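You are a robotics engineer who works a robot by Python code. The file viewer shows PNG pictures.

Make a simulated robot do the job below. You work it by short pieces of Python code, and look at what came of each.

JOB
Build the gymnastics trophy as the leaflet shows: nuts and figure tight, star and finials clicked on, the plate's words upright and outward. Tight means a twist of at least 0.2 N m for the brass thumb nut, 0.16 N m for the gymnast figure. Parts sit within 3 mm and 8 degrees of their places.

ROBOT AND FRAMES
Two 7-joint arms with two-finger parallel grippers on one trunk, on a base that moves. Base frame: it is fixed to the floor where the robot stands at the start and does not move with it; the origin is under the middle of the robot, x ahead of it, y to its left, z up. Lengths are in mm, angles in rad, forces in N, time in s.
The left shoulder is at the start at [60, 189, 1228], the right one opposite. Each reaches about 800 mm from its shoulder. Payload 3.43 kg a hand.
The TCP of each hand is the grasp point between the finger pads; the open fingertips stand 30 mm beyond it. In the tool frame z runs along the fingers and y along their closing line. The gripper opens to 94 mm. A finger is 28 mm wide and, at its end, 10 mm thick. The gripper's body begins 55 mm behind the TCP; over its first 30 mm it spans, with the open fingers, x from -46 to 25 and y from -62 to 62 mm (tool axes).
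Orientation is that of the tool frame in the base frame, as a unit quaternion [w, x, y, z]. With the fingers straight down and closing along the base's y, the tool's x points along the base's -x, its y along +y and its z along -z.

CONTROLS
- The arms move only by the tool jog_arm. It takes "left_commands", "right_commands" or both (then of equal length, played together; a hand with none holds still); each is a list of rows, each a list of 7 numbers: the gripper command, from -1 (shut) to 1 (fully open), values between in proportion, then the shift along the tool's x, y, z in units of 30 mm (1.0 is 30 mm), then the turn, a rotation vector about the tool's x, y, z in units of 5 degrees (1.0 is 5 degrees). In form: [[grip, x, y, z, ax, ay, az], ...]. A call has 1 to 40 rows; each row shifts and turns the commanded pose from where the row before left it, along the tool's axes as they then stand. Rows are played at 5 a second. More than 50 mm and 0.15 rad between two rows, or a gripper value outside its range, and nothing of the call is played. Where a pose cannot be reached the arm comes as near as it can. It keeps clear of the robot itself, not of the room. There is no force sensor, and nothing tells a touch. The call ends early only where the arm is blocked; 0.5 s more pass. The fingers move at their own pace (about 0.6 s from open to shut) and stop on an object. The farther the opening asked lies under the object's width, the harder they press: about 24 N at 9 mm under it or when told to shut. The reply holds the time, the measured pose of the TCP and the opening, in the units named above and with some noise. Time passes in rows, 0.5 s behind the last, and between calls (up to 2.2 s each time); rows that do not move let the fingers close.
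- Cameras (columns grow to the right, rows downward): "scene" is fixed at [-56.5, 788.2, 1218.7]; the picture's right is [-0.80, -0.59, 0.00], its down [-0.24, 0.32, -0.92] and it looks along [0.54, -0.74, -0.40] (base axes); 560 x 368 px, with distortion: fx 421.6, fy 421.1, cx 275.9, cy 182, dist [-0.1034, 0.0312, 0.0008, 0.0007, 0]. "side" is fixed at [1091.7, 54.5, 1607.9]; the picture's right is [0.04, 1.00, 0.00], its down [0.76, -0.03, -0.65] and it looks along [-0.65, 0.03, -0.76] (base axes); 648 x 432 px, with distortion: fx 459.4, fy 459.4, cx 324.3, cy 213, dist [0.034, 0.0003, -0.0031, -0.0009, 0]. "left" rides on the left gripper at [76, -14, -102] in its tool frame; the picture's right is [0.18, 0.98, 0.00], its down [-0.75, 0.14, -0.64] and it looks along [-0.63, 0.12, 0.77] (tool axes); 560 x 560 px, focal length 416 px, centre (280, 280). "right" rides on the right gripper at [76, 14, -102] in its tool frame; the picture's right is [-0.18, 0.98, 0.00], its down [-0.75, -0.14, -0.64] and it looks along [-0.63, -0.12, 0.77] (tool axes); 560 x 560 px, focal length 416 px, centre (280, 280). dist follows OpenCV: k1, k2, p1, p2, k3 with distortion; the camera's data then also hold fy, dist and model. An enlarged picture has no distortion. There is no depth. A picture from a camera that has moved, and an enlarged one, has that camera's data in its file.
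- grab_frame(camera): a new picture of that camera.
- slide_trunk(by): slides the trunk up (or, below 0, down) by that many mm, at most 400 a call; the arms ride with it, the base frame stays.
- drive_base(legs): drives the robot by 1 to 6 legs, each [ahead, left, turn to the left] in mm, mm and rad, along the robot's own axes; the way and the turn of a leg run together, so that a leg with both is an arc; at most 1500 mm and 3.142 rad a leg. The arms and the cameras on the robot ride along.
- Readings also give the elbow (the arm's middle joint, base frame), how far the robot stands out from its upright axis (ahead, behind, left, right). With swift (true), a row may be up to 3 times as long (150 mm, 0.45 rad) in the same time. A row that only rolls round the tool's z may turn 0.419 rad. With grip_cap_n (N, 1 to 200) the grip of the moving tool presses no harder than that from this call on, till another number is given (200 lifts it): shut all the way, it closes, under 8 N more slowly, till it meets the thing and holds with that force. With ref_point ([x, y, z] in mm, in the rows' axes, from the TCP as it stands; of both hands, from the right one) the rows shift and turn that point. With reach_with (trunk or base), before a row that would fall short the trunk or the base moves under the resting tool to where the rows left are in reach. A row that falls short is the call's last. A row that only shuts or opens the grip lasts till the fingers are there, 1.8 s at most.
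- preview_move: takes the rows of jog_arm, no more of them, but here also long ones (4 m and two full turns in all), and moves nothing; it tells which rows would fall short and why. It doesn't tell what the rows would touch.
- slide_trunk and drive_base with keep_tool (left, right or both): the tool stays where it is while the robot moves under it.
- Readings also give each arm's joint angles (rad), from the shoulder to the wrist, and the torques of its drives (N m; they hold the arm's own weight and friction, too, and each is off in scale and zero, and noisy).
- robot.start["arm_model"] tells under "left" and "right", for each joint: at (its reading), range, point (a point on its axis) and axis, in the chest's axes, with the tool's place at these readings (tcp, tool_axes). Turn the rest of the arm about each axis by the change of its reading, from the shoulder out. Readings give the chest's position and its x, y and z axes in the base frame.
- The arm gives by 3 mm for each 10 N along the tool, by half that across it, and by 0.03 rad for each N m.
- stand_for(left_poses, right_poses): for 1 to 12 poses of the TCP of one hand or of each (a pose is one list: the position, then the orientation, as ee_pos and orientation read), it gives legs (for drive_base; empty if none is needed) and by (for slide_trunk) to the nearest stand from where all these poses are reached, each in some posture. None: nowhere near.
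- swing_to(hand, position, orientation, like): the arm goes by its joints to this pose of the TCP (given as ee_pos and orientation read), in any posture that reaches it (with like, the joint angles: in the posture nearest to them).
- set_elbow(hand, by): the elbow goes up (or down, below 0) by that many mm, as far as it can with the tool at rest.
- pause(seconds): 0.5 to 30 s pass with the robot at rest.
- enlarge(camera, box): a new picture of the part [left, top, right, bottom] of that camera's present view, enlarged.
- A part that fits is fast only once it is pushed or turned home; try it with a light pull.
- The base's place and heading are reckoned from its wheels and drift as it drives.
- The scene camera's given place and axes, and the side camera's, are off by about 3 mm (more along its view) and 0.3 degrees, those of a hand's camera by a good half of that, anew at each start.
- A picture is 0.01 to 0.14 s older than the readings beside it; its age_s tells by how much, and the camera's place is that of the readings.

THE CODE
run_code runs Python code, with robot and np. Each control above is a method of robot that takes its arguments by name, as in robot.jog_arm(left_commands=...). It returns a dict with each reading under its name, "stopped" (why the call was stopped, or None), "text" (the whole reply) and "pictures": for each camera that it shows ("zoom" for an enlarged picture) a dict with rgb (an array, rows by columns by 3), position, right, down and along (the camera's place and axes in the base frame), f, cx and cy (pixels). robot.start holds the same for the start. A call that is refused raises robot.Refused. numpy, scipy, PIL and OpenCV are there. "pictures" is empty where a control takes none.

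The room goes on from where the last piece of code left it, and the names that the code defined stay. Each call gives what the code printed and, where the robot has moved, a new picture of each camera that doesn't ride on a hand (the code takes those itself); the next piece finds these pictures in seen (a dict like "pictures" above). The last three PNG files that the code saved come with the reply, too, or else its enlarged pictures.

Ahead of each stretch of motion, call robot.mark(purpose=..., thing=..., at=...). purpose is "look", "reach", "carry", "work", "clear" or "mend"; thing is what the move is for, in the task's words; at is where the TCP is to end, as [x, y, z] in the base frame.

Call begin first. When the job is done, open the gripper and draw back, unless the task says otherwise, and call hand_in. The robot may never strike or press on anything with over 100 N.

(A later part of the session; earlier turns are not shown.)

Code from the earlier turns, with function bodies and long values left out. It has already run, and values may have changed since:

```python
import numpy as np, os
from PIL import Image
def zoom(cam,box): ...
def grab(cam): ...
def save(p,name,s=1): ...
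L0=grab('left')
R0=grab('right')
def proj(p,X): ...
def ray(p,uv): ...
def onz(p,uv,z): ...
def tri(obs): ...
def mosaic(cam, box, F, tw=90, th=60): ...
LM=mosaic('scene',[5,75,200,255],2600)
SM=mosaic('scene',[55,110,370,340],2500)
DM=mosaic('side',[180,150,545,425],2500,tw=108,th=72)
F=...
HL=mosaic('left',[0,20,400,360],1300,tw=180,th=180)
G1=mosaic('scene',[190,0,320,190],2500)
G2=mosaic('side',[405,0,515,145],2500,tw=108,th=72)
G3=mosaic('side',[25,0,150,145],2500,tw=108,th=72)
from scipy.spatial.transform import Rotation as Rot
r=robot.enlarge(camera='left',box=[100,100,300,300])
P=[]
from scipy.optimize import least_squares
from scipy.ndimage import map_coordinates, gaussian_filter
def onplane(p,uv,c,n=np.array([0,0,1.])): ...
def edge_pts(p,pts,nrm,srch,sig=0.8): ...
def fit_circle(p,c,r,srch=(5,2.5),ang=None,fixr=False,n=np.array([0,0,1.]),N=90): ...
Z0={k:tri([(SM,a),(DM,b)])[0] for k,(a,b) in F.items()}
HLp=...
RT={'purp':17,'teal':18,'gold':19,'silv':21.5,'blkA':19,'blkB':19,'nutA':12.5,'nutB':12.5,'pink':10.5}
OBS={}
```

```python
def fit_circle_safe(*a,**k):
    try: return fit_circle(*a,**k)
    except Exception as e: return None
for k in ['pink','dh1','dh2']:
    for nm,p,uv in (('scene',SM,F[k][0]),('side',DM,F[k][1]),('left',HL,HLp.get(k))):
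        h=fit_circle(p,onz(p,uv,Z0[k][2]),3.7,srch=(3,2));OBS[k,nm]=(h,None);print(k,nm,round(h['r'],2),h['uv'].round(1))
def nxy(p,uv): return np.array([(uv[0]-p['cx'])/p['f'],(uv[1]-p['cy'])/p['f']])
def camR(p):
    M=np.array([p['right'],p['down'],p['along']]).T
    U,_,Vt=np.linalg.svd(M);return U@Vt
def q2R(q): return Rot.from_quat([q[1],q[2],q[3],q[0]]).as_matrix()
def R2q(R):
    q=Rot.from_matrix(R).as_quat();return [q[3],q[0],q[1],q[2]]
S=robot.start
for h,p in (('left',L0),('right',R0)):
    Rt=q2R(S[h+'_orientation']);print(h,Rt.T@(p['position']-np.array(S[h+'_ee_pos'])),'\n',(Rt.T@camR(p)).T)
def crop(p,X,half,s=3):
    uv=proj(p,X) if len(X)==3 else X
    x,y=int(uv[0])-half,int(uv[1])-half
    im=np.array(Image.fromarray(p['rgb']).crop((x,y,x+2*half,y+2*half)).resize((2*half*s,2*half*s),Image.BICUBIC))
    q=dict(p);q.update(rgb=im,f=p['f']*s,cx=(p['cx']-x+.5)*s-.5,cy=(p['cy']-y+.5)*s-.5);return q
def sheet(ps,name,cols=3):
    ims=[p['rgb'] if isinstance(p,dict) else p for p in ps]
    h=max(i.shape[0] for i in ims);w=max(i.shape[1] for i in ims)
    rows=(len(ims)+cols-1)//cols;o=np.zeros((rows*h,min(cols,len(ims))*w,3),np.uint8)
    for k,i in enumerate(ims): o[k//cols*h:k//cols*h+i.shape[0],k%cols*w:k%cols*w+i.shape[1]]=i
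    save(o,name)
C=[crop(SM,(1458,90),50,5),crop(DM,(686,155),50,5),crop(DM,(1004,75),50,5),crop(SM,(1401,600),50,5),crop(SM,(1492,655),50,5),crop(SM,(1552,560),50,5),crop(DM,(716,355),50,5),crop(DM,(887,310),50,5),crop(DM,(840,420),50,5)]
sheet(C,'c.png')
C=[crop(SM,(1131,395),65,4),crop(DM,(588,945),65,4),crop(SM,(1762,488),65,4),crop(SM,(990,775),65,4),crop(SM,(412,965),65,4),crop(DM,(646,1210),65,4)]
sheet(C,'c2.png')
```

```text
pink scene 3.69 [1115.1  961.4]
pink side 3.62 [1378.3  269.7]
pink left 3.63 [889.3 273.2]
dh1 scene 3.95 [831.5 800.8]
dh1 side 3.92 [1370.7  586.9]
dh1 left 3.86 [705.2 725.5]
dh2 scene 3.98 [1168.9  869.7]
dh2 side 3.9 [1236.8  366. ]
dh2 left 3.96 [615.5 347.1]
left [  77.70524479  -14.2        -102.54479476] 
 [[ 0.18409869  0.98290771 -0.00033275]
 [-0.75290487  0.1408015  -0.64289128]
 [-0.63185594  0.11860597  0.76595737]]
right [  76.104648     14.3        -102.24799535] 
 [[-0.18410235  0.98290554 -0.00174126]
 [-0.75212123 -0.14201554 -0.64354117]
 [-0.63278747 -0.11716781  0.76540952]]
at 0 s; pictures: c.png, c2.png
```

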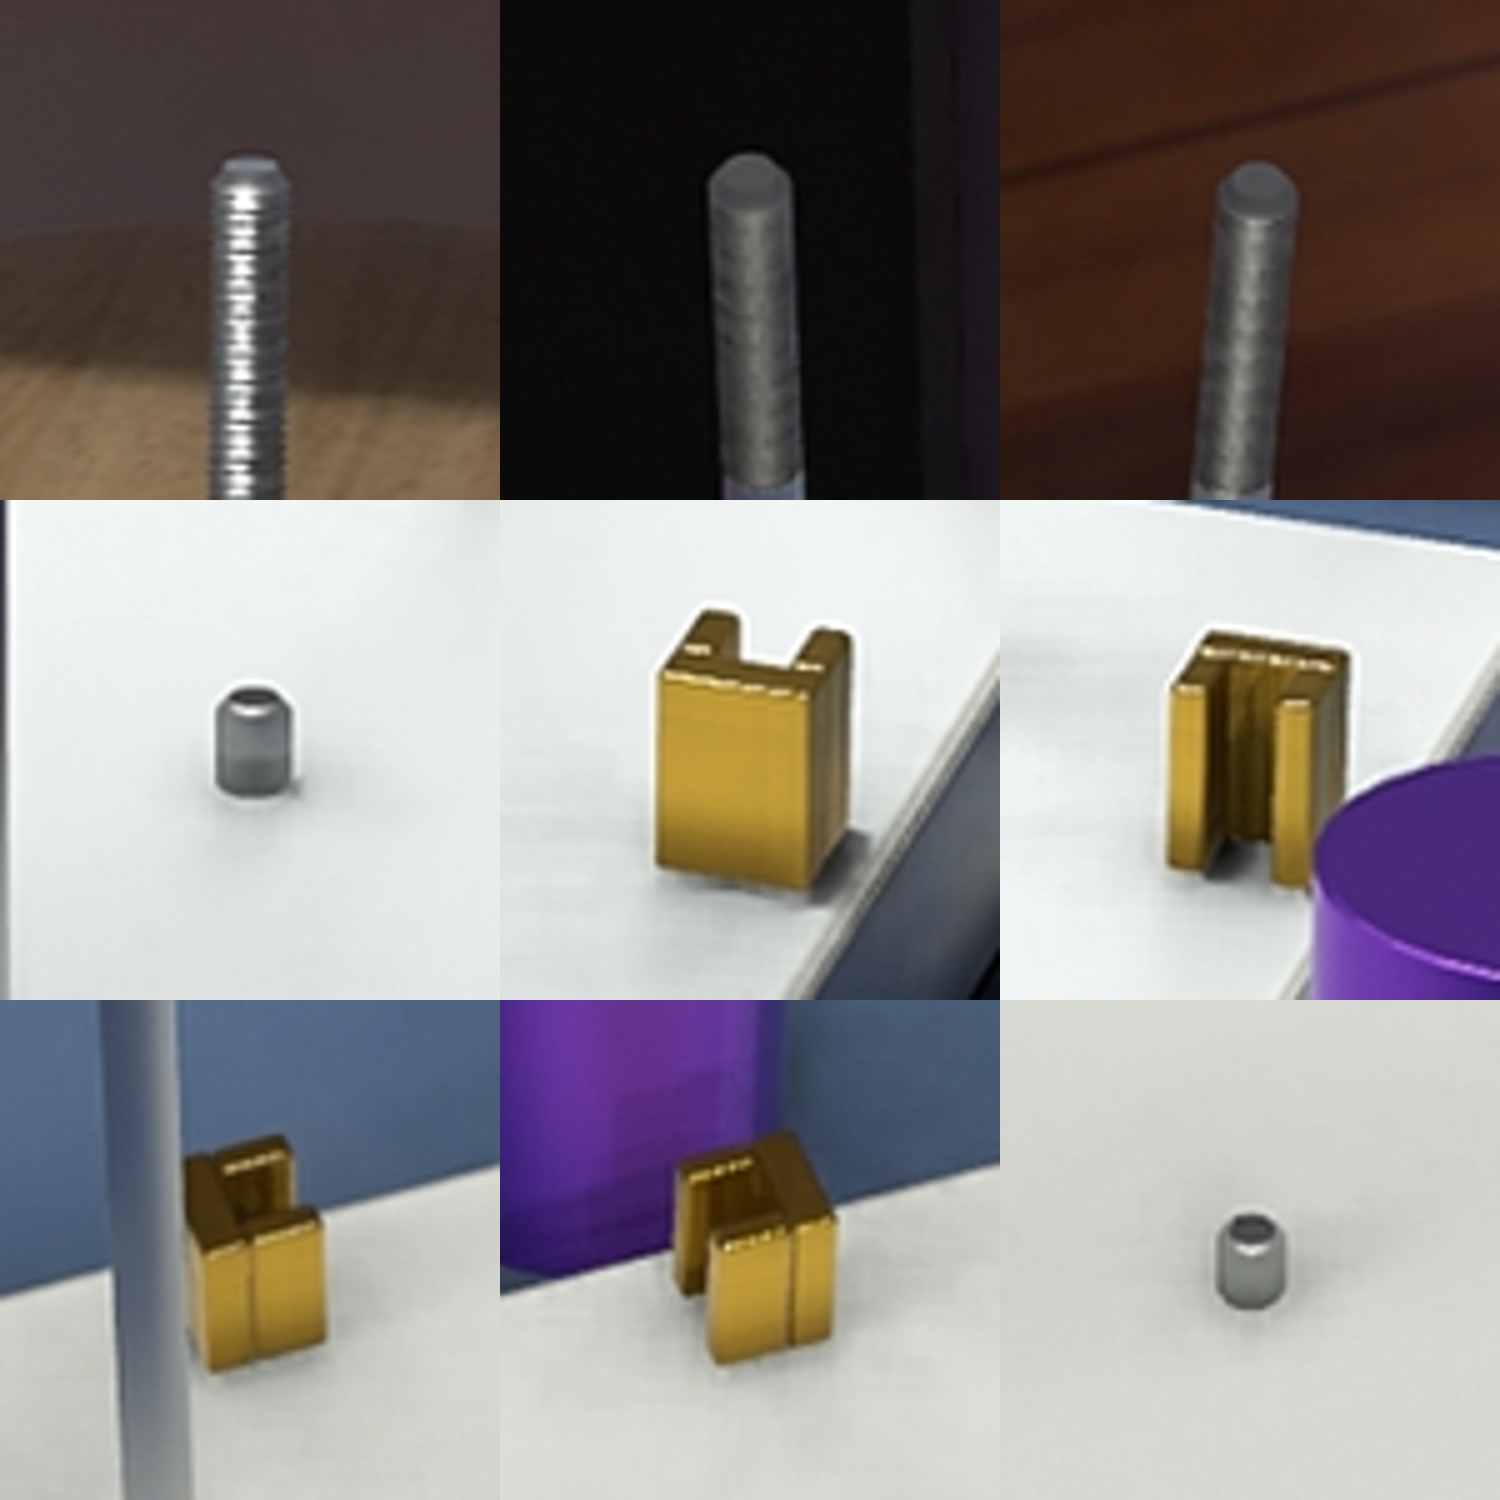

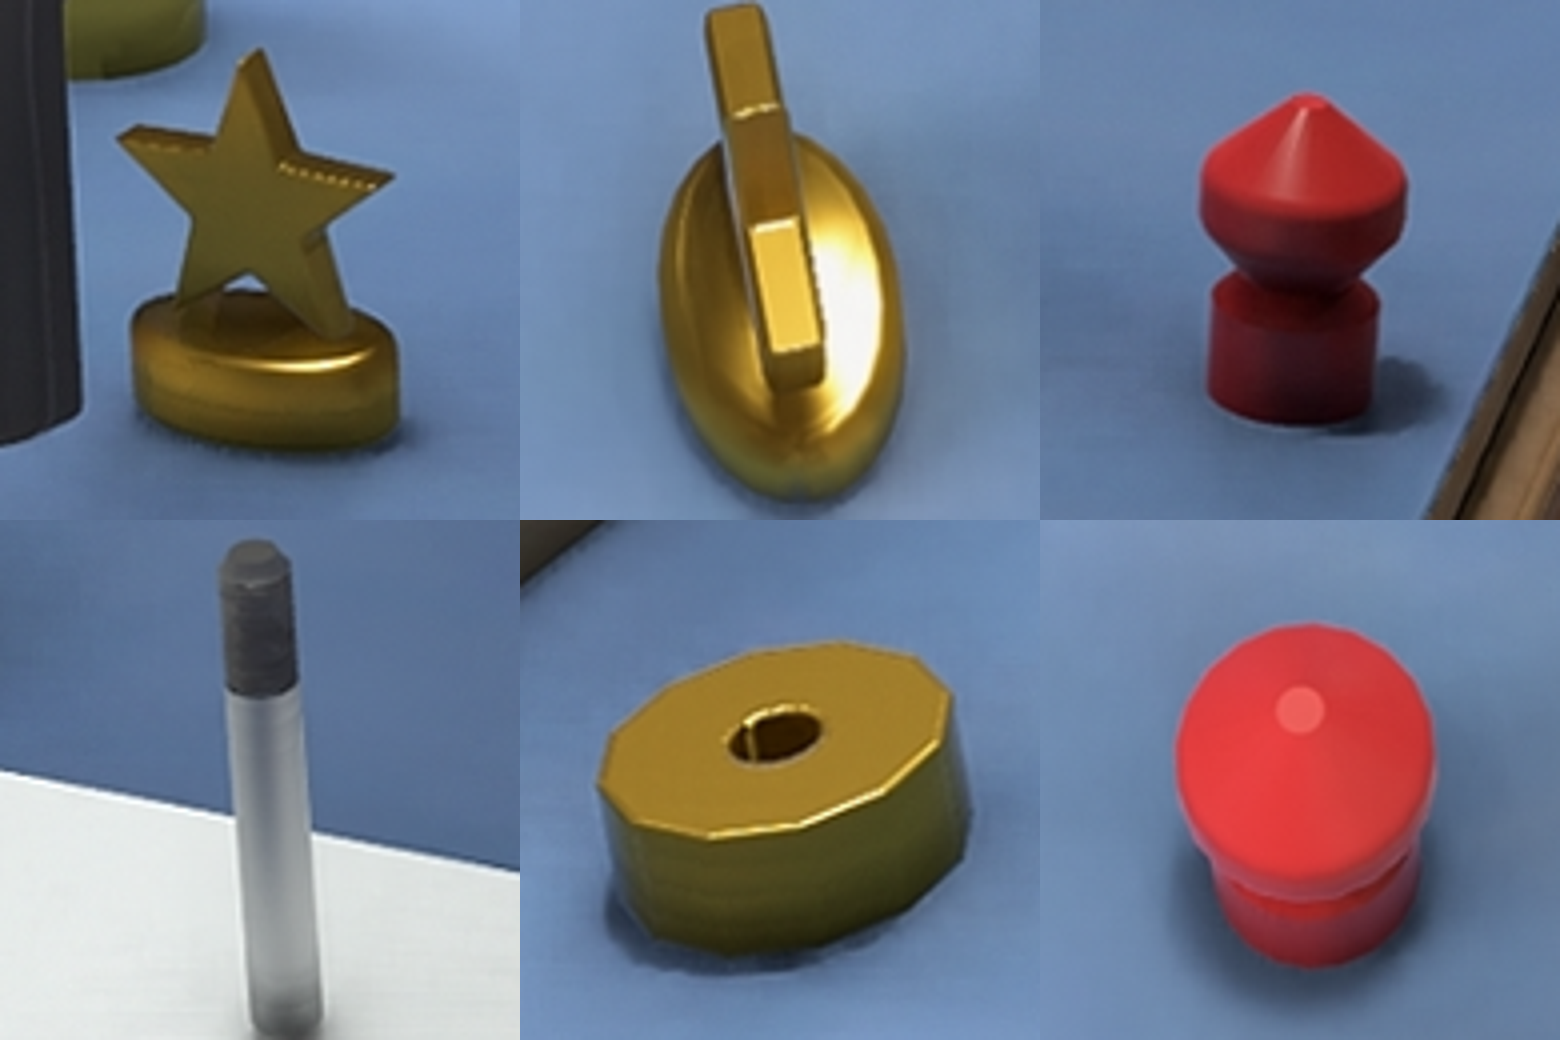

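```python
def cp(q_center,half,s,xy):  # crop pixel -> source pixel
    return (int(q_center[0])-half+(xy[0]+.5)/s-.5,int(q_center[1])-half+(xy[1]+.5)/s-.5)
VIEWS=[]
def addview(cam,p,obs):
    v=dict(cam=cam,R=camR(p),t=np.array(p['position'],float),obs={k:(nxy(p,uv),sg/p['f']) for k,(uv,sg) in obs.items()});VIEWS.append(v);return v
o={'scene':{},'side':{},'left':{}}
for (k,nm),(h,oo) in OBS.items():
    o[nm][k]=(h['uv'],0.6 if k[:4] in('purp','teal') else 0.35)
for k in ['dc1','dc2','dc3','dc4']:
    o['scene'][k]=(F[k][0],1.5);o['side'][k]=(F[k][1],1.5);o['left'][k]=(HLp[k],1.5)
o['scene']['rodRtop']=(cp((1458,90),50,5,(251,165)),.5);o['side']['rodRtop']=(cp((686,155),50,5,(250,175)),.5)
o['scene']['peg']=(cp((1401,600),50,5,(255,197)),.5);o['side']['peg']=(cp((840,420),50,5,(251,228)),.5)
o['scene']['stud']=(cp((990,775),65,4,(254,32)),.6);o['side']['stud']=((1317.7,408),1.5);o['left']['stud']=((645,636),1)
o['scene']['finA']=(cp((1762,488),65,4,(268,102)),.5);o['side']['finA']=((385,341),2)
o['scene']['finB']=((942,334),1.5);o['side']['finB']=(cp((646,1210),65,4,(260,190)),.5)
for k in ['m1','m2','m3']: o['scene'][k]=(F[k][0],2.5);o['side'][k]=(F[k][1],2.5)
addview('scene',SM,o['scene']);addview('side',DM,o['side']);addview('left',HL,o['left'])
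# hand-fixed features seen by cameras: (cam, R,t of cam, hand R, hand t, name, sign, nxy, sigma)
MNT={'left':(np.array([76.,-14,-102]),None),'right':(np.array([76.,14,-102]),None)}
HOBS=[]
def addh(cam,p,HR,Ht,items,sg):
    for (nm,sx,sy),uv in items.items(): HOBS.append((cam,camR(p),np.array(p['position'],float),HR,np.array(Ht,float),nm,sx,sy,nxy(p,uv),sg/p['f']))
RL=q2R(S['left_orientation']);RR=q2R(S['right_orientation'])
addh('scene',G1,RL,S['left_ee_pos'],{('o',1,1):(286,710),('i',1,1):(339,694),('i',1,-1):(455,658),('o',1,-1):(499,644)},3)
addh('side',G2,RL,S['left_ee_pos'],{('o',-1,-1):(265/1.5,801/1.5),('i',-1,-1):(340/1.5,799/1.5),('o',-1,1):(597/1.5,792/1.5)},2.5)
addh('side',G3,RR,S['right_ee_pos'],{('o',-1,-1):(272/1.5,799/1.5),('i',-1,1):(565/1.5,791/1.5),('o',-1,1):(650/1.5,789/1.5)},2.5)
addh('left',HL,RL,S['left_ee_pos'],{('o',1,-1):(108,1037),('i',1,-1):(517,1082),('i',1,1):(1402,1186)},18)
CAMS=['scene','side','left','right'];COR={c:np.zeros(6) for c in CAMS};PT={k:v.copy() for k,v in Z0.items()}
SCR=np.array([23,42,23,-64.])
def corr(cam,R,t,c=None):
    c=COR[cam] if c is None else c
    return R@Rot.from_rotvec(c[:3]).as_matrix(), t+R@c[3:]
def K(p,cam):
    R,t=corr(cam,camR(p),np.array(p['position'],float));q=dict(p);q.update(position=t,right=R[:,0],down=R[:,1],along=R[:,2]);return q
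PAIRS=[('purpA','purpB'),('tealA','tealB'),('goldA','goldB'),('silvA','silvB'),('blkA','blkB'),('nutA','nutB'),('dh1','dh2'),('finA','finB')]
def bundle(verbose=True):
    global SCR
    cnt={}
    for v in VIEWS:
        for k in v['obs']: cnt[k]=cnt.get(k,0)+1
    names=[k for k in cnt if cnt[k]>1];ix={k:i for i,k in enumerate(names)}
    hv=[i for i,v in enumerate(VIEWS) if v['cam'] in('left','right')]
    x0=np.concatenate([COR[c] for c in CAMS]+[SCR]+[PT[k] for k in names]+[np.zeros(6*len(hv))])
    def f(x,rep=False):
        c={n:x[6*i:6*i+6] for i,n in enumerate(CAMS)};sc=x[24:28];P=x[28:28+3*len(names)].reshape(-1,3);nz=x[28+3*len(names):].reshape(-1,6)
        r=[]
        for n in CAMS:
            s=1 if n in('scene','side') else .55
            r+=[c[n][:3]/(0.0045*s),c[n][3:]/(np.array([2.5,2.5,4.5])*s)]
        r.append((nz/np.array([.001]*3+[.4]*3)).ravel())
        for i,v in enumerate(VIEWS):
            R,t=corr(v['cam'],v['R'],v['t'],c[v['cam']]+(nz[hv.index(i)] if i in hv else 0))
            ks=[k for k in v['obs'] if k in ix]
            if not ks: continue
            Y=(P[[ix[k] for k in ks]]-t)@R
            e=(Y[:,:2]/Y[:,2:]-np.array([v['obs'][k][0] for k in ks]))
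            r.append((e/np.array([v['obs'][k][1] for k in ks])[:,None]).ravel())
            if rep: print(v['cam'],'rms mm',np.sqrt(((e*Y[:,2:])**2).sum(1).mean()).round(2),'worst',ks[np.argmax(((e*Y[:,2:])**2).sum(1))],(nz[hv.index(i)].round(4) if i in hv else ''))
        for cam,R,t,HR,Ht,nm,sx,sy,xy,sg in HOBS:
            R,t=corr(cam,R,t,c[cam]);X=Ht+HR@np.array([sx*sc[0],sy*(sc[1] if nm=='o' else sc[2]),sc[3]])
            Y=(X-t)@R;r.append((Y[:2]/Y[2]-xy)/sg)
            if rep and rep>1: print(cam,nm,((Y[:2]/Y[2]-xy)*Y[2]).round(2))
        r.append([(sc[3]+64)/3])
        r.append([(P[ix[a],2]-P[ix[b],2])/.15 for a,b in PAIRS if a in ix and b in ix])
        return np.concatenate(r)
    sol=least_squares(f,x0,loss='soft_l1',f_scale=2,x_scale='jac');x=sol.x
    for i,n in enumerate(CAMS): COR[n]=x[6*i:6*i+6]
    SCR=x[24:28]
    for k in names: PT[k]=x[28+3*ix[k]:31+3*ix[k]]
    if verbose: f(x,verbose);print({k:v.round(4) for k,v in COR.items()},SCR.round(2))
    return names
for k in bundle(2): print(k,PT[k].round(1))
```

```text
scene rms mm 0.24 worst finB 
side rms mm 0.48 worst m2 
left rms mm 0.17 worst dc2 [-0.     -0.0005 -0.0001 -0.1635  0.0463  0.0524]
scene o [ 0.18 -0.09]
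scene i [-0.06 -0.12]
scene i [-0.08 -0.13]
scene o [ 0.06 -0.09]
side o [-0.28  0.34]
side i [-0.2   0.31]
side o [-0.36  0.25]
side o [-0.15 -0.05]
side i [ 0.02 -0.08]
side o [ 0.2  -0.17]
left o [0.15 0.03]
left i [0.22 0.13]
left i [0.06 0.03]
{'scene': array([-0.    ,  0.0006,  0.0016,  1.965 ,  0.51  ,  0.2744]), 'side': array([ 0.0009, -0.0034,  0.0008, -1.4089, -2.1674,  0.4692]), 'left': array([-0.0004, -0.0028, -0.0006, -0.7138,  1.1595,  3.5426]), 'right': array([ 0., -0.,  0., -0.,  0., -0.])} [ 24.4   39.48  21.58 -62.99]
purpA [333.4 115.5 826.9]
purpB [460.4 -74.7 826.9]
tealA [674.8 311.7 796.8]
tealB [709.  181.3 796.8]
goldA [612.  280.5 770.9]
goldB [539.7 -60.1 770.9]
silvA [615.5 142.1 768.8]
silvB [ 661.1 -123.   768.8]
blkA [457.5 387.7 767.9]
blkB [261.1 344.3 767.9]
nutA [554.  261.1 767.7]
nutB [559.2 448.1 767.8]
pink [361.9 344.8 788.8]
dh1 [517.8 314.1 770.6]
dh2 [399.1 278.6 770.6]
dc1 [552.5 296.1 770.1]
dc2 [536.7 347.7 770.8]
dc3 [364.7 296.4 770.2]
dc4 [380.5 244.7 769.7]
rodRtop [451.7  43.6 972.9]
peg [433.7 102.8 789. ]
stud [458.4 296.4 814.6]
finA [384.7 -91.2 790.8]
finB [763.5  18.9 790.8]
m1 [651.3 516.6 755.7]
m2 [220.2 388.6 756.7]
m3 [ 412.6 -253.   756.2]
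at 0 s; pictures: none, as the robot has not moved
```

```python
sm=K(SM,'scene');dm=K(DM,'side');hl=K(HL,'left')
sheet([crop(SM,(345,855),120,4),crop(DM,(1728,795),120,4)],'c.png')
sheet([crop(DM,(325,1190),130,4),crop(SM,(1090,235),130,4)],'c2.png')
T=lambda a,b:tri([(sm,a),(dm,b)])
print('star top',T(cp((1131,395),65,4,(253,53)),cp((588,945),65,4,(235,110))))
print('star +u',T(cp((1131,395),65,4,(126,131)),cp((588,945),65,4,(273,345))))
print('star -u',T(cp((1131,395),65,4,(386,178)),cp((588,945),65,4,(213,8))))
print('slotL outer +u top',T(cp((1492,655),50,5,(157,175)),cp((887,310),50,5,(336,213))))
print('slotL outer -u top',T(cp((1492,655),50,5,(310,195)),cp((887,310),50,5,(290,131))))
print('slotL outer +u bot',T(cp((1492,655),50,5,(157,366)),cp((887,310),50,5,(332,338))))
print('slotL inner -u top',T(cp((1492,655),50,5,(353,133)),cp((887,310),50,5,(176,162))))
print('slotR inner +u top',T(cp((1552,560),50,5,(171,186)),cp((716,355),50,5,(325,215))))
print('slotR inner -u top',T(cp((1552,560),50,5,(312,205)),cp((716,355),50,5,(286,136))))
print('slotR outer +u top',T(cp((1552,560),50,5,(208,132)),cp((716,355),50,5,(205,253))))
for k in ['b1','b2','b3','b4','rodRbot','rodLbot']: print(k,T(*F[k]))
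print('rodLtop',onz(dm,cp((1004,75),50,5,(257,181)),972.9))
for nm,uv in (('leaf bl',(222,836)),('leaf br',(853,398))): print(nm,onz(sm,uv,750))
lm=K(LM,'scene')
print('leaf tl',tri([(lm,(10,291)),(K(S['pictures']['side'],'side'),(632,346))]))
print('leaf tr',tri([(lm,(868,62)),(K(S['pictures']['side'],'side'),(314,431))]))
for a,b in (((684,853),(1391,456)),((927,905),(1497,621)),((550,973),(1649,575)),((809,1035),(1537,412))): print('pin',T(a,b))
```

```text
star top (array([663.69804304,  -2.75843386, 802.21002076]), [0.13, 0.13])
star +u (array([680.63187626,   0.29615539, 789.80176075]), [0.29, 0.29])
star -u (array([646.8529469 ,  -5.72227224, 789.87362143]), [0.15, 0.15])
slotL outer +u top (array([379.89893633, 133.66677842, 797.9285143 ]), [0.39, 0.39])
slotL outer -u top (array([369.68454792, 130.10767371, 797.77345926]), [0.05, 0.05])
slotL outer +u bot (array([380.13298438, 133.5494124 , 782.11677331]), [0.02, 0.02])
slotL inner -u top (array([372.64761511, 120.0305237 , 797.51500293]), [0.01, 0.01])
slotR inner +u top (array([402.46881132,  58.14766236, 798.29838284]), [0.31, 0.31])
slotR inner -u top (array([392.49977612,  54.69370524, 797.8596976 ]), [0.28, 0.28])
slotR outer +u top (array([405.81746514,  47.81923606, 797.87062941]), [0.25, 0.25])
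b1 (array([444.63927039, 209.70947111, 780.96153089]), [0.14, 0.14])
b2 (array([350.29238623, 181.46993034, 780.36925832]), [0.42, 0.42])
b3 (array([408.35706564,  -8.66964999, 780.9945932 ]), [0.51, 0.51])
b4 (array([501.77399733,  19.97988019, 780.73843703]), [0.18, 0.18])
rodRbot (array([451.83910992,  43.39706379, 781.95096612]), [0.05, 0.05])
rodLbot (array([416.15587988, 162.55581171, 781.95086944]), [0.07, 0.07])
rodLtop [415.98499067 162.20481273 972.9       ]
leaf bl [696.36135177 431.99520589 750.        ]
leaf br [813.76126568  32.67896068 750.        ]
leaf tl (array([ 838.00457568,  476.03630915, 1012.85980039]), [0.8, 0.8])
leaf tr (array([ 941.72725612,   62.21451547, 1017.01978485]), [19.8, 19.8])
pin (array([489.30807875, 354.81773597, 793.94388104]), [33.21, 33.21])
pin (array([494.65788213, 344.3782414 , 744.08853799]), [35.98, 35.98])
pin (array([515.52060184, 429.48283779, 768.50641538]), [0.02, 0.02])
pin (array([429.05863469, 404.02034168, 768.73778533]), [0.03, 0.03])
at 0 s; pictures: c.png
```

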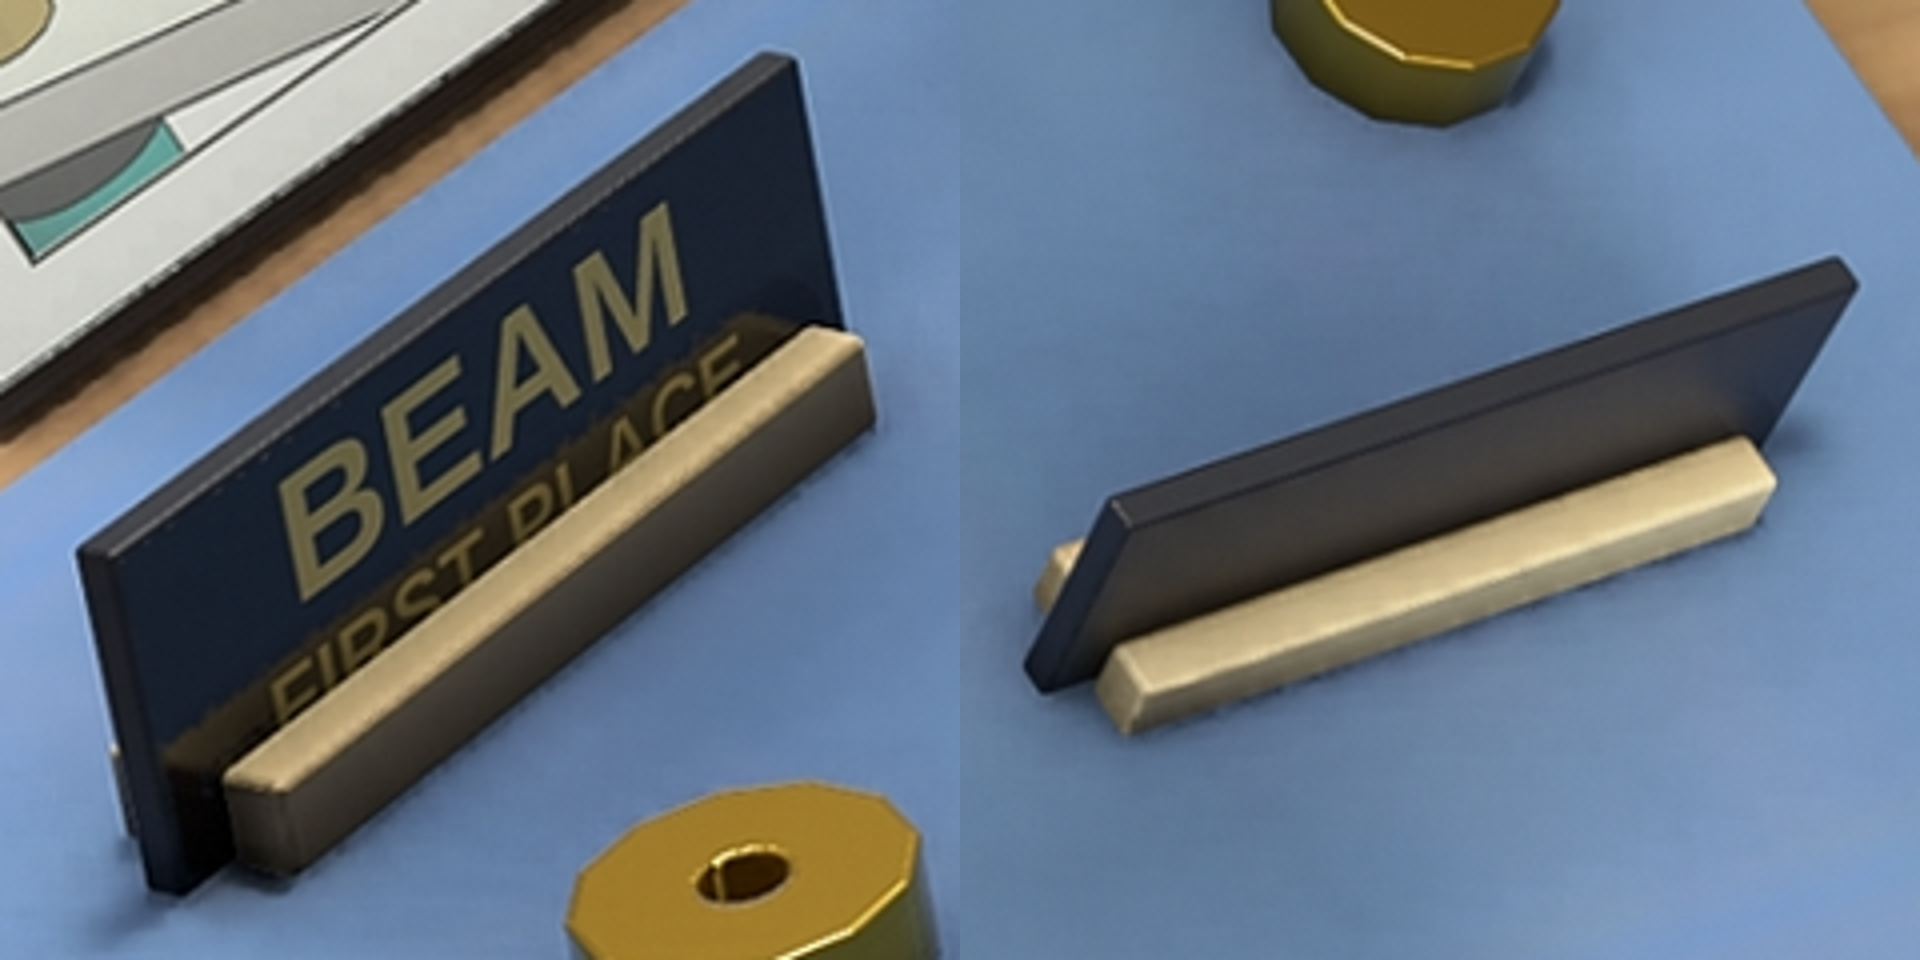

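```python
a=lambda xy:cp((345,855),120,4,xy); b=lambda xy:cp((1728,795),120,4,(xy[0]-960,xy[1]))
PC={}
for nm,p,q in (('L+u',(77,550),(1860,286)),('L-u',(109,556),(1840,255)),('R+u',(768,51),(1130,527)),('R-u',(798,57),(1112,497)),('strip-uR',(862,342),(1053,547))):
    PC[nm],e=T(a(p),b(q));print(nm,PC[nm].round(1),e)
print('bot',onz(sm,a((150,888)),756),onz(sm,a((182,895)),756),onz(dm,b((1024,664)),756),onz(dm,b((1043,693)),756))
d=PC['L+u']+PC['L-u']-PC['R+u']-PC['R-u'];print(np.linalg.norm(d)/2,np.degrees(np.arctan2(-d[0],d[1])))
print('pins',T((684,853),(1497,621)),T((927,905),(1391,456)))
sheet([crop(DM,(325,1190),130,3),crop(SM,(1090,235),130,3)],'c2.png')
```

```text
L+u [610.1 468.7 788.4] [0.22, 0.22]
L-u [606.8 467.8 788.7] [0.13, 0.13]
R+u [632.6 392.7 788.6] [0.39, 0.39]
R-u [629.5 391.8 788.7] [0.33, 0.33]
strip-uR [621.6 394.7 765.3] [0.01, 0.01]
bot [611.63900159 467.66145916 756.        ] [608.75548712 466.70084962 756.        ] [628.87394064 392.42114442 756.        ] [632.02970015 393.42320465 756.        ]
79.2764045268691 16.560683579281392
pins (array([535.17616506, 362.39715459, 768.57506001]), [0.07, 0.07]) (array([449.7792359 , 336.52805874, 768.47983214]), [0.02, 0.02])
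at 0 s; pictures: c2.png
```

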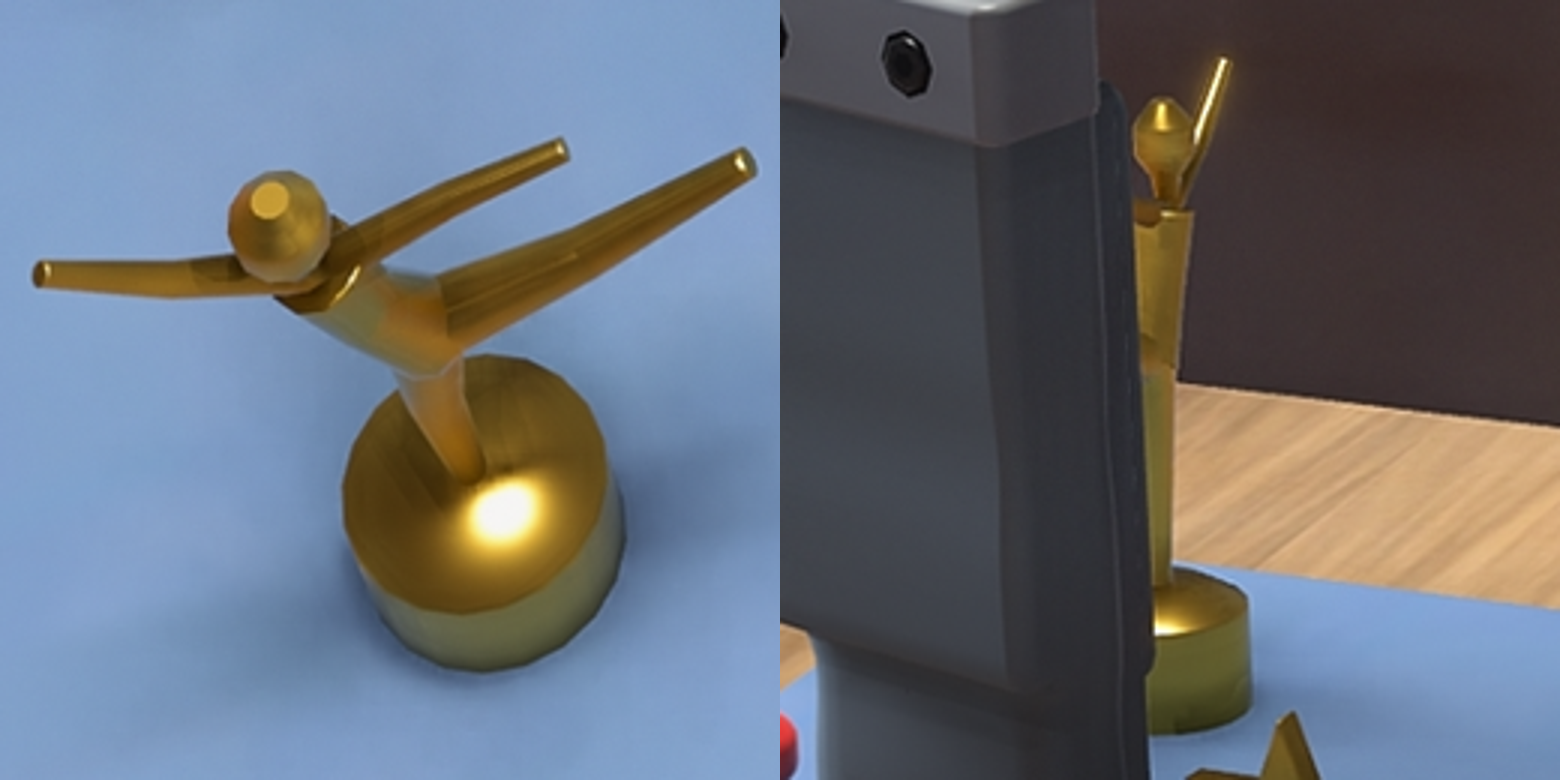

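```python
print('fig head',T(cp((1090,235),130,3,(382,100)),cp((325,1190),130,3,(267,200))))
print('fig hand',T(cp((1090,235),130,3,(445,62)),cp((325,1190),130,3,(40,274))))
MAT=756.0
B0=(PT['rodRtop'][:2]+np.array([416.0,162.3]))/2
dv=np.array([416.0,162.3])-PT['rodRtop'][:2];print(np.linalg.norm(dv));dv/=np.linalg.norm(dv)
Vv=np.array([*dv,0]);Uv=np.array([dv[1],-dv[0],0]);Zv=np.array([0,0,1.]);TH=np.arctan2(Uv[1],Uv[0]);print(np.degrees(TH),B0)
def Wd(u,v,z): return np.array([*B0,0])+u*Uv+v*Vv+z*Zv
def uvz(X): d=np.asarray(X)-np.array([*B0,0]);return np.array([d@Uv,d@Vv,d[2]])
fb=fit_circle(dm,onz(dm,cp((325,1190),130,3,(476,482)),777),16);print(fb['c'],fb['r'],uvz(fb['c']))
for k in PT: print(k,uvz(PT[k]).round(1),end='; ')
# arm model
AM=S['arm_model']
def rodr(a,t):
    Kx=np.array([[0,-a[2],a[1]],[a[2],0,-a[0]],[-a[1],a[0],0]]);return np.eye(3)+np.sin(t)*Kx+(1-np.cos(t))*Kx@Kx
AMn={h:dict(at=np.array(m['at']),P=np.array(m['point']),A=np.array(m['axis'])/np.linalg.norm(m['axis'],axis=1)[:,None],tcp=np.array(m['tcp']),R=Rot.from_matrix(np.array(m['tool_axes']).T).as_matrix(),rng=np.array(m['range'])) for h,m in AM.items()}
def fk(h,q,ch):
    m=AMn[h];R=ch[0].copy();t=ch[1].copy();P=[];A=[]
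    for i in range(7):
        p=R@m['P'][i]+t;a=R@m['A'][i];P.append(p);A.append(a)
        Ri=rodr(a,q[i]-m['at'][i]);R=Ri@R;t=Ri@(t-p)+p
    return R@m['tcp']+t,R@m['R'],np.array(P),np.array(A)
def ik(h,pos,Rt,q0,ch,it=60,qref=None):
    q=np.array(q0,float);rng=AMn[h]['rng']
    for _ in range(it):
        p,R,P,A=fk(h,q,ch)
        e=np.r_[(pos-p)/300,Rot.from_matrix(Rt@R.T).as_rotvec()]
        J=np.vstack([np.cross(A,p-P).T/300,A.T])
        w=np.ones(7)
        for _2 in range(3):
            Jw=J*w;Ji=Jw.T@np.linalg.inv(Jw@Jw.T+1e-4*np.eye(6))
            mid=rng.mean(1);hw=(rng[:,1]-rng[:,0])/2
            g=-0.3*((q-mid)/hw)**7
            dq=(Ji@e+(np.eye(7)-Ji@Jw)@g)*w
            bad=((q+dq>rng[:,1])|(q+dq<rng[:,0]))&((q>rng[:,1]-1e-6)|(q<rng[:,0]+1e-6))
            if not bad.any(): break
            w[bad]=0
        n=np.abs(dq).max();dq*=min(1,.3/max(n,1e-9))
        q=np.clip(q+dq,rng[:,0],rng[:,1])
        if n<2e-4: break
    p,R,P,A=fk(h,q,ch)
    return q,np.linalg.norm(pos-p)+200*np.linalg.norm(Rot.from_matrix(Rt@R.T).as_rotvec()),np.minimum(q-rng[:,0],rng[:,1]-q).min()
def Rz(a): return rodr(Zv,a)
def ori(az,tilt=0):
    """az: table-frame azimuth (deg) toward which the camera side (tool x) faces and the fingers lean; tilt from vertical"""
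    a=TH+np.radians(az);f=np.array([np.cos(a),np.sin(a),0]);t=np.radians(tilt)
    z=f*np.sin(t)-Zv*np.cos(t);x=f*np.cos(t)+Zv*np.sin(t)
    return np.array([x,np.cross(z,x),z]).T
print(ori(180-np.degrees(TH)).round(2))
s0=K(S['pictures']['side'],'side');c0=K(S['pictures']['scene'],'scene')
print(onz(dm,(1590,52),748),onz(s0,(133,246),748),uvz(onz(dm,(1590,52),748)),uvz(onz(s0,(133,246),748)))
print(robot.stand_for(left_poses=[[*Wd(272,267,800),*R2q(ori(90))],[*Wd(-96,281,790),*R2q(ori(180))]],right_poses=[[*Wd(266,-274,810),*R2q(ori(180))],[*Wd(-103,-171,790),*R2q(ori(180))]])['text'])
```

```text
fig head (array([765.44389346, -90.34153731, 860.02367511]), [0.06, 0.06])
fig hand (array([ 772.18816513, -113.14929374,  859.85554606]), [0.07, 0.07])
123.94228001967707
16.729317017594784 [433.83842856 102.95176784]
[763.52070646 -80.19203278 777.        ] 14.754623401509445 [ 263.01053625 -270.29153499  777.        ]
purpA [-92.6  40.9 826.9]; purpB [ -25.7 -177.8  826.9]; tealA [290.9 130.6 796.8]; tealB [286.1  -4.1 796.8]; goldA [221.8 118.8 770.9]; goldB [  54.4 -186.6  770.9]; silvA [185.2 -14.8 768.8]; silvB [ 152.6 -281.8  768.8]; blkA [104.6 265.9 767.9]; blkB [-96.  280.9 767.9]; nutA [160.6 116.9 767.7]; nutB [219.4 294.5 767.8]; pink [  0.7 252.4 788.8]; dh1 [141.2 178.1 770.6]; dh2 [ 17.3 178.2 770.6]; dc1 [169.2 150.9 770.1]; dc2 [169.  204.8 770.8]; dc3 [-10.5 205.2 770.2]; dc4 [-10.3 151.1 769.7]; rodRtop [ -0.  -62.  972.9]; rodRbot [  3.6 -59.6 782.2]; rodLbot [  3.7  64.6 782.2]; peg [ -0.2  -0.1 789. ]; stud [ 79.2 178.2 814.6]; finA [-103.  -171.8  790.8]; finB [ 291.5 -175.4  790.8]; b1 [ 44.5 101.4 781.1]; b2 [-53.9 101.7 780.6]; b3 [-53.  -96.8 781.3]; b4 [ 44.6 -96.4 781. ]; m1 [327.3 333.6 755.7]; m2 [-122.3  335.1  756.7]; m3 [-122.7 -334.8  756.2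]; [[-1.  0. -0.]
 [ 0.  1.  0.]
 [ 0.  0. -1.]]
[184.75485199 494.10723336 748.        ] [ 439.26314484 -363.40603374  748.        ] [-125.94686983  446.29879263  748.        ] [-129.04624641 -448.18087077  748.        ]
legs: [[150.0, 0.0, 0.0], [0.0, 0.0, 0.262]]
by: -100.0
at 0 s; pictures: scene, side
```

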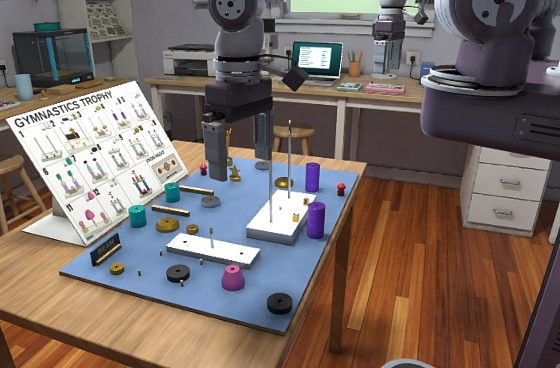

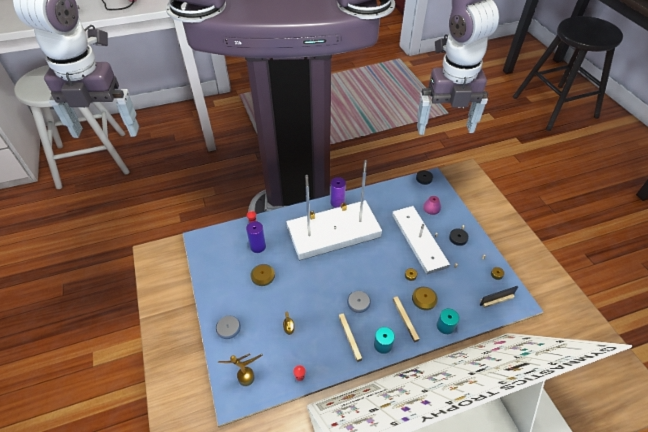

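```python
print('chest corner',tri([(c0,(424,125)),(s0,(378,42))]))
def sdbox(P,c,h):
    q=np.abs(P-c)-h;return np.linalg.norm(np.maximum(q,0),axis=1)+np.minimum(q.max(1),0)
def sdcyl(P,r,z0,z1):
    q=np.c_[np.hypot(P[:,0],P[:,1])-r,np.abs(P[:,2]-(z0+z1)/2)-abs(z1-z0)/2];return np.linalg.norm(np.maximum(q,0),axis=1)+np.minimum(q.max(1),0)
def sdcap(P,a,b,r):
    a=np.array(a,float);b=np.array(b,float);t=np.clip((P-a)@(b-a)/((b-a)@(b-a)),0,1);return np.linalg.norm(P-a-t[:,None]*(b-a),axis=1)-r
CAMT={'left':Rot.from_matrix(RL.T@camR(L0)).as_matrix(),'right':Rot.from_matrix(RR.T@camR(R0)).as_matrix()}
def hand_sdf(h,P,w,fingers=True):
    sy=-1 if h=='left' else 1
    A=np.c_[P[:,0],np.abs(P[:,1]),P[:,2]]
    d={'rail':sdbox(A,[0,0,-79],[25,52,24]),'box':sdbox(A,[-35,0,-76],[11,19,21]),'flange':sdcyl(P,38,-103,-137),'wrist':sdcyl(P,44,-137,-205),
       'carr':sdbox(A,[0,w/2+7,-55],[15,8,14])}
    if fingers:
        d['tip']=sdbox(A,[0,w/2+5,15],[14,5,15]);d['fing']=sdbox(A,[0,w/2+7,-27],[15,7.5,28])
    cc=np.array([76,14*sy,-102.]);d['cam']=sdbox((P-cc)@CAMT[h],[0,0,-13],[16,16,15]);d['brk']=sdcap(P,[34,6*sy,-128],[78,14*sy,-114],8)
    return d
def cylpts(c,r,z0,z1,step=3):
    th=np.linspace(0,2*np.pi,max(6,int(2*np.pi*r/step)),endpoint=False);o=[]
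    for z in np.linspace(z0,z1,max(2,int((z1-z0)/step))): o.append(np.c_[c[0]+r*np.cos(th),c[1]+r*np.sin(th),np.full(len(th),z)])
    for rr in np.arange(0,r,5): o.append(np.c_[c[0]+rr*np.cos(th[::2]),c[1]+rr*np.sin(th[::2]),np.full(len(th[::2]),z1)])
    return np.vstack(o)
def boxpts(u0,u1,v0,v1,z0,z1,step=4):
    g=np.stack(np.meshgrid(*[np.linspace(a,b,max(2,int((b-a)/step)+1)) for a,b in((u0,u1),(v0,v1),(z0,z1))],indexing='ij'),-1).reshape(-1,3)
    m=(g[:,0]==u0)|(g[:,0]==u1)|(g[:,1]==v0)|(g[:,1]==v1)|(g[:,2]==z1);g=g[m]
    return np.array([*B0,0])+g[:,:1]*Uv+g[:,1:2]*Vv+g[:,2:]*Zv
DIM={'purp':(18,71),'teal':(18,41),'gold':(25,15),'silv':(23,13),'blkA':(21,12),'blkB':(21,12),'nutA':(13,12),'nutB':(13,12),'pink':(22,33),'finA':(11.5,35),'finB':(11.5,35)}
ENV={}
for k in PT:
    if k[:4] in DIM: r_,h_=DIM[k[:4]];ENV[k]=cylpts(PT[k],r_,MAT,MAT+h_)
ROD={'L':Wd(0,62,973),'R':Wd(0,-62,973)}
ENV['rodL']=cylpts(ROD['L'],3,782,973);ENV['rodR']=cylpts(ROD['R'],3,782,973)
ENV['base']=boxpts(-57.5,41.5,-99,99,MAT,782);ENV['slots']=np.vstack([boxpts(-54,-43,34,45,782,798),boxpts(-54,-43,-45,-34,782,798)])
ENV['deck']=np.vstack([boxpts(-11,169,151,205,MAT,770.6),cylpts(PT['stud'],3,770,815)])
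pc=uvz(sum(PC[k] for k in('L+u','L-u','R+u','R-u'))/4);print('plate',pc)
ENV['plate']=boxpts(pc[0]-2,pc[0]+2,pc[1]-40,pc[1]+40,MAT,789);ENV['holder']=boxpts(pc[0]-9,pc[0]+9,pc[1]-35,pc[1]+35,MAT,766)
ENV['pins']=np.vstack([cylpts(c,2.5,MAT,769) for c in((535.2,362.4),(449.8,336.5),(515.5,429.5),(429,404))])
ENV['star']=cylpts((663.7,-2.8),18,MAT,803)
ENV['fig']=np.vstack([cylpts((763.5,-80),16,MAT,780),boxpts(257,269,-308,-232,800,862)])
for i,(a_,b_) in enumerate((((873,893),(972,1140)),((1168,800),(1283,1035)))):
    a_=uvz(onz(dm,a_,767));b_=uvz(onz(dm,b_,767));ENV['strip%d'%i]=boxpts(a_[0],b_[0],a_[1]-5,a_[1]+5,MAT,767)
ENV['leaf']=np.array([Wd(344+150*s,v,750+263*s) for s in np.linspace(0,1,50) for v in np.linspace(-180,245,70)])
def clear(h,pos,R,w,skip=(),q=None,ch=None,fingers=True,env=None):
    best=(1e9,'','')
    if q is not None: _,_,JP,JA=fk(h,q,ch)
    for k,P in (env or ENV).items():
        if k in skip: continue
        if np.linalg.norm(P[0,:2]-pos[:2])>480 and k!='leaf': continue
        for n,d in hand_sdf(h,(P-pos)@R,w,fingers).items():
            m=d.min()
            if m<best[0]: best=(round(float(m),1),k,n)
        if q is not None:
            for n,d in (('j6',sdcap(P,JP[5]-JA[5]*15,JP[5]+JA[5]*15,52)),('fore',sdcap(P,JP[5],JP[4],50))):
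                if d.min()<best[0]: best=(round(float(d.min()),1),k,n)
    return best
def gpose(c,zlow,az,tilt,off=0):
    """pose with the fingers' lowest edge at height zlow, 'off' ahead of the part's axis c"""
    R=ori(az,tilt);loc=np.array([-14,0,30.]) if tilt>0 else np.array([0,0,30.])
    return np.array([c[0],c[1],zlow])+off*ori(az,0)[:,0]-R@loc,R
def chest(u0,v0,z,hd=0): return Rz(TH+hd),Wd(u0,v0,z)
Q0={h:np.array(AM[h]['at']) for h in AM}
def bestik(h,pos,R,ch):
    out=[]
    for j5 in(0,1.3,-1.3):
        for j7 in(-2,0,2):
            q=Q0[h].copy();q[4]=j5;q[6]=j7;q,e,m=ik(h,pos,R,q,ch,it=40)
            if e<1.5: out.append((m,q))
    return out
ch=chest(-325,0,1150)
import time;t0=time.time()
for nm,h,c,zl,w in (('goldA','left',PT['goldA'],758,66),('purpA','left',PT['purpA'],790,54),('silvA','left',PT['silvA'],758,62),('rodL','left',ROD['L'],784,62),('goldB','right',PT['goldB'],758,66),('purpB','right',PT['purpB'],790,54),('silvB','right',PT['silvB'],758,62),('rodR','right',ROD['R'],784,62)):
    print(nm)
    for az in range(0,181,30):
        az=-az if h=='left' else az
        pos,R=gpose(c,zl,az,45);o=bestik(h,pos,R,ch)
        sol={(round(q[4],0),round(q[6],0)):q for m,q in o}
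        print('  ',az,clear(h,pos,R,w,skip=(nm,'base') if 'rod' in nm else (nm,)),[q.round(1) for q in list(sol.values())[:2]])
print(time.time()-t0)
```

```text
chest corner (array([ 110.24808718,  215.17311258, 1056.67315618]), [2.73, 2.73])
plate [272.2401097  259.9167209  788.62641071]
goldA
   0 (10.6, 'strip1', 'tip') [array([-0.2,  0.6,  1.5,  0.7, -2.8,  0.4, -0.2]), array([-0.2,  0.6,  1.5,  0.7,  0.4, -0.4,  3. ])]
   -30 (10.7, 'strip1', 'tip') [array([ 0. ,  0.6,  1.5,  0.6, -1. , -0.5, -2.6]), array([0. , 0.7, 1.4, 0.7, 2.3, 0.5, 0.4])]
   -60 (5.4, 'tealA', 'tip') [array([ 0.2,  0.9,  1.2,  0.5, -1.8, -0.7, -2.3]), array([0.2, 1. , 0.7, 1.1, 1.6, 0.7, 0.5])]
   -90 (3.6, 'tealA', 'fing') [array([ 0.2,  1.3,  0.6,  0.5, -2.2, -1.1, -2.3])]
   -120 (-5.7, 'tealA', 'fing') []
   -150 (-0.9, 'tealA', 'box') []
   -180 (-0.9, 'tealA', 'box') []
purpA
   0 (30.0, 'slots', 'tip') [array([-1.5,  0.4,  1.4,  1.7, -2. ,  0.9,  0.4]), array([-1.5,  0.8,  0.9,  2.1,  1. , -1. , -2.4])]
   -30 (17.1, 'slots', 'tip') [array([-1.1,  0.8,  1. ,  2.1,  0.4, -1.6, -2.7])]
   -60 (5.5, 'slots', 'tip') [array([-0.1,  1. ,  0.8,  2.2, -0.6, -1.4,  2.5])]
   -90 (1.6, 'slots', 'tip') [array([ 0. ,  0.4,  1.3,  1.7,  1.8,  0.8, -0.4]), array([ 0. ,  1. ,  0.5,  2.2, -1.1, -0.9,  2.4])]
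   -120 (3.8, 'slots', 'tip') [array([-0. ,  0.8,  0.6,  1.9,  1.3,  0.7, -0.3]), array([-0.1,  0.3,  1.6,  1.2, -2.1, -0.8, -3. ])]
   -150 (-12.7, 'rodL', 'flange') [array([-0.2,  1.1,  0.1,  2. ,  0.8,  0.7, -0.1])]
   -180 (-16.8, 'rodL', 'flange') [array([-0.4,  1.2, -0. ,  1.9,  0.4,  0.8,  0. ])]
silvA
   0 (5.2, 'strip0', 'tip') [array([-0.6,  0.7,  1.4,  0.7, -2.2,  0.5, -0.4]), array([-0.6,  0.6,  1.5,  0.6,  1.1, -0.5,  2.6])]
   -30 (13.1, 'rodL', 'wrist') [array([-0.4,  0.6,  1.5,  0.7, -0.3, -0.4, -3. ]), array([-0.4,  0.6,  1.6,  0.6,  2.9,  0.4,  0.2])]
   -60 (28.9, 'strip1', 'fing') [array([-0.2,  0.7,  1.4,  0.5, -1.4, -0.6, -2.4]), array([-0.2,  0.8,  1.1,  0.9,  1.9,  0.6,  0.5])]
   -90 (23.2, 'strip0', 'tip') [array([-0.1,  1.3,  0.1,  1.3,  1.3,  0.8,  0.6]), array([-0.1,  1. ,  1. ,  0.5, -2. , -0.9, -2.3])]
   -120 (9.1, 'strip0', 'tip') [array([-0.1,  1.6,  0.2,  0.5, -2.4, -1.3, -2.3])]
   -150 (2.1, 'strip0', 'tip') []
   -180 (-1.0, 'tealB', 'box') []
rodL
   0 (-3.1, 'purpA', 'box') [array([-0.9,  0.3,  1.5,  1.5, -2.4,  0.9,  0.2]), array([-0.9,  0.9,  0.8,  2.1,  0.6, -1.2, -2.7])]
   -30 (6.1, 'slots', 'fing') []
   -60 (4.7, 'slots', 'tip') [array([ 0. ,  0.3,  1.4,  1.5,  2.2,  0.9, -0.2]), array([ 0. ,  1.1,  0.4,  2.2, -0.8, -1.1,  2.6])]
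   -90 (2.9, 'slots', 'tip') [array([ 0.1,  0.7,  0.9,  1.6,  1.6,  0.8, -0.1]), array([ 0.1,  0.5,  1.2,  1.4,  1.5,  0.8, -0. ])]
   -120 (17.6, 'slots', 'tip') [array([0. , 1.2, 0.1, 1.9, 1. , 0.8, 0. ]), array([ 0. ,  0.5,  1.4,  0.8, -2.4, -1. , -2.8])]
   -150 (36.0, 'slots', 'tip') [array([-0.1,  1.3, -0.2,  1.8,  0.5,  1. ,  0.2])]
   -180 (24.1, 'slots', 'tip') []
goldB
   0 (-11.6, 'purpB', 'rail') []
   30 (-10.9, 'purpB', 'rail') [array([ 0.4,  0.4,  1.5,  1.4,  2.3,  0.9, -0.1]), array([ 0.4,  1.2,  0.3,  2.2, -0.7, -1.2,  2.7])]
   60 (7.9, 'purpB', 'carr') [array([ 0.5,  0.5,  1.6,  1. , -1.7, -0.8, -2.9]), array([ 0.5,  0.7,  1.1,  1.3,  1.6,  0.8, -0. ])]
   90 (15.9, 'purpB', 'fing') [array([ 0.4,  0.7,  1.4,  0.7, -2.3, -1. , -2.7]), array([0.4, 1.2, 0.2, 1.7, 1.1, 0.8, 0.1])]
   120 (17.7, 'purpB', 'tip') [array([ 0.3,  0.9,  1.2,  0.5, -2.6, -1.3, -2.8])]
   150 (31.1, 'star', 'rail') []
   180 (19.1, 'star', 'box') []
purpB
   0 (36.5, 'finA', 'box') [array([-0.1,  1.4,  0.2,  2.6,  0.1, -1.9, -3. ])]
   30 (35.4, 'finA', 'fing') [array([ 0.6,  0.2,  1.6,  1.6,  2.3,  1. , -0.3]), array([ 0.6,  1. ,  0.7,  2.2, -0.7, -1.3,  2.5])]
   60 (27.1, 'finA', 'fing') [array([ 0.7,  0.5,  1.2,  1.6,  1.6,  0.8, -0.3])]
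   90 (26.9, 'goldB', 'tip') [array([ 0.5,  0.3,  1.5,  1.1, -2.3, -0.9, -2.9]), array([ 0.5,  0.9,  0.5,  1.9,  1.2,  0.7, -0.2])]
   120 (30.9, 'finA', 'tip') [array([0.4, 1.2, 0.1, 1.9, 0.7, 0.8, 0. ]), array([ 0.4,  0.5,  1.4,  0.9, -2.6, -1.1, -2.9])]
   150 (42.9, 'finA', 'tip') [array([ 0.2,  1.2, -0. ,  1.8,  0.3,  0.9,  0.1])]
   180 (42.5, 'base', 'tip') []
silvB
   0 (48.2, 'goldB', 'rail') [array([ 0.3,  0.4,  1.7,  0.9, -0.5, -0.6, -3. ]), array([0.3, 0.5, 1.5, 1. , 2.7, 0.7, 0.1])]
   30 (62.0, 'star', 'tip') [array([ 0.5,  0.6,  1.5,  0.7, -1.4, -0.7, -2.7]), array([0.5, 0.7, 1.3, 1. , 1.8, 0.7, 0.3])]
   60 (50.8, 'fig', 'tip') [array([ 0.6,  0.8,  1.3,  0.5, -2.1, -1. , -2.4]), array([0.6, 1.2, 0.2, 1.5, 1.3, 0.8, 0.3])]
   90 (52.8, 'fig', 'rail') [array([ 0.5,  1.2,  0.7,  0.5, -2.5, -1.3, -2.5])]
   120 (25.4, 'fig', 'rail') [array([ 0.4,  1.7, -0. ,  0.5, -2.7, -1.6, -2.7])]
   150 (-5.4, 'fig', 'flange') []
   180 (-16.8, 'fig', 'flange') []
rodR
   0 (19.7, 'slots', 'fing') [array([-0.9,  0.3,  1.5,  1.5, -2.4,  0.9,  0.2]), array([-0.9,  0.9,  0.8,  2.1,  0.6, -1.2, -2.7])]
   30 (6.1, 'slots', 'fing') []
   60 (4.7, 'slots', 'tip') [array([ 0. ,  0.3,  1.5,  1.5,  2.2,  0.9, -0.2])]
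   90 (2.9, 'slots', 'tip') [array([ 0.1,  0.3,  1.6,  1.1, -1.8, -0.8, -2.9]), array([ 0.1,  0.7,  0.9,  1.6,  1.5,  0.8, -0.1])]
   120 (17.6, 'slots', 'tip') [array([0. , 1.1, 0.2, 1.8, 1. , 0.8, 0. ]), array([ 0. ,  0.5,  1.4,  0.8, -2.4, -1. , -2.8])]
   150 (36.0, 'slots', 'tip') [array([-0.1,  1.3, -0.2,  1.8,  0.5,  1. ,  0.2])]
   180 (24.1, 'slots', 'tip') []
9.878007173538208
at 0 s; pictures: none, as the robot has not moved
```

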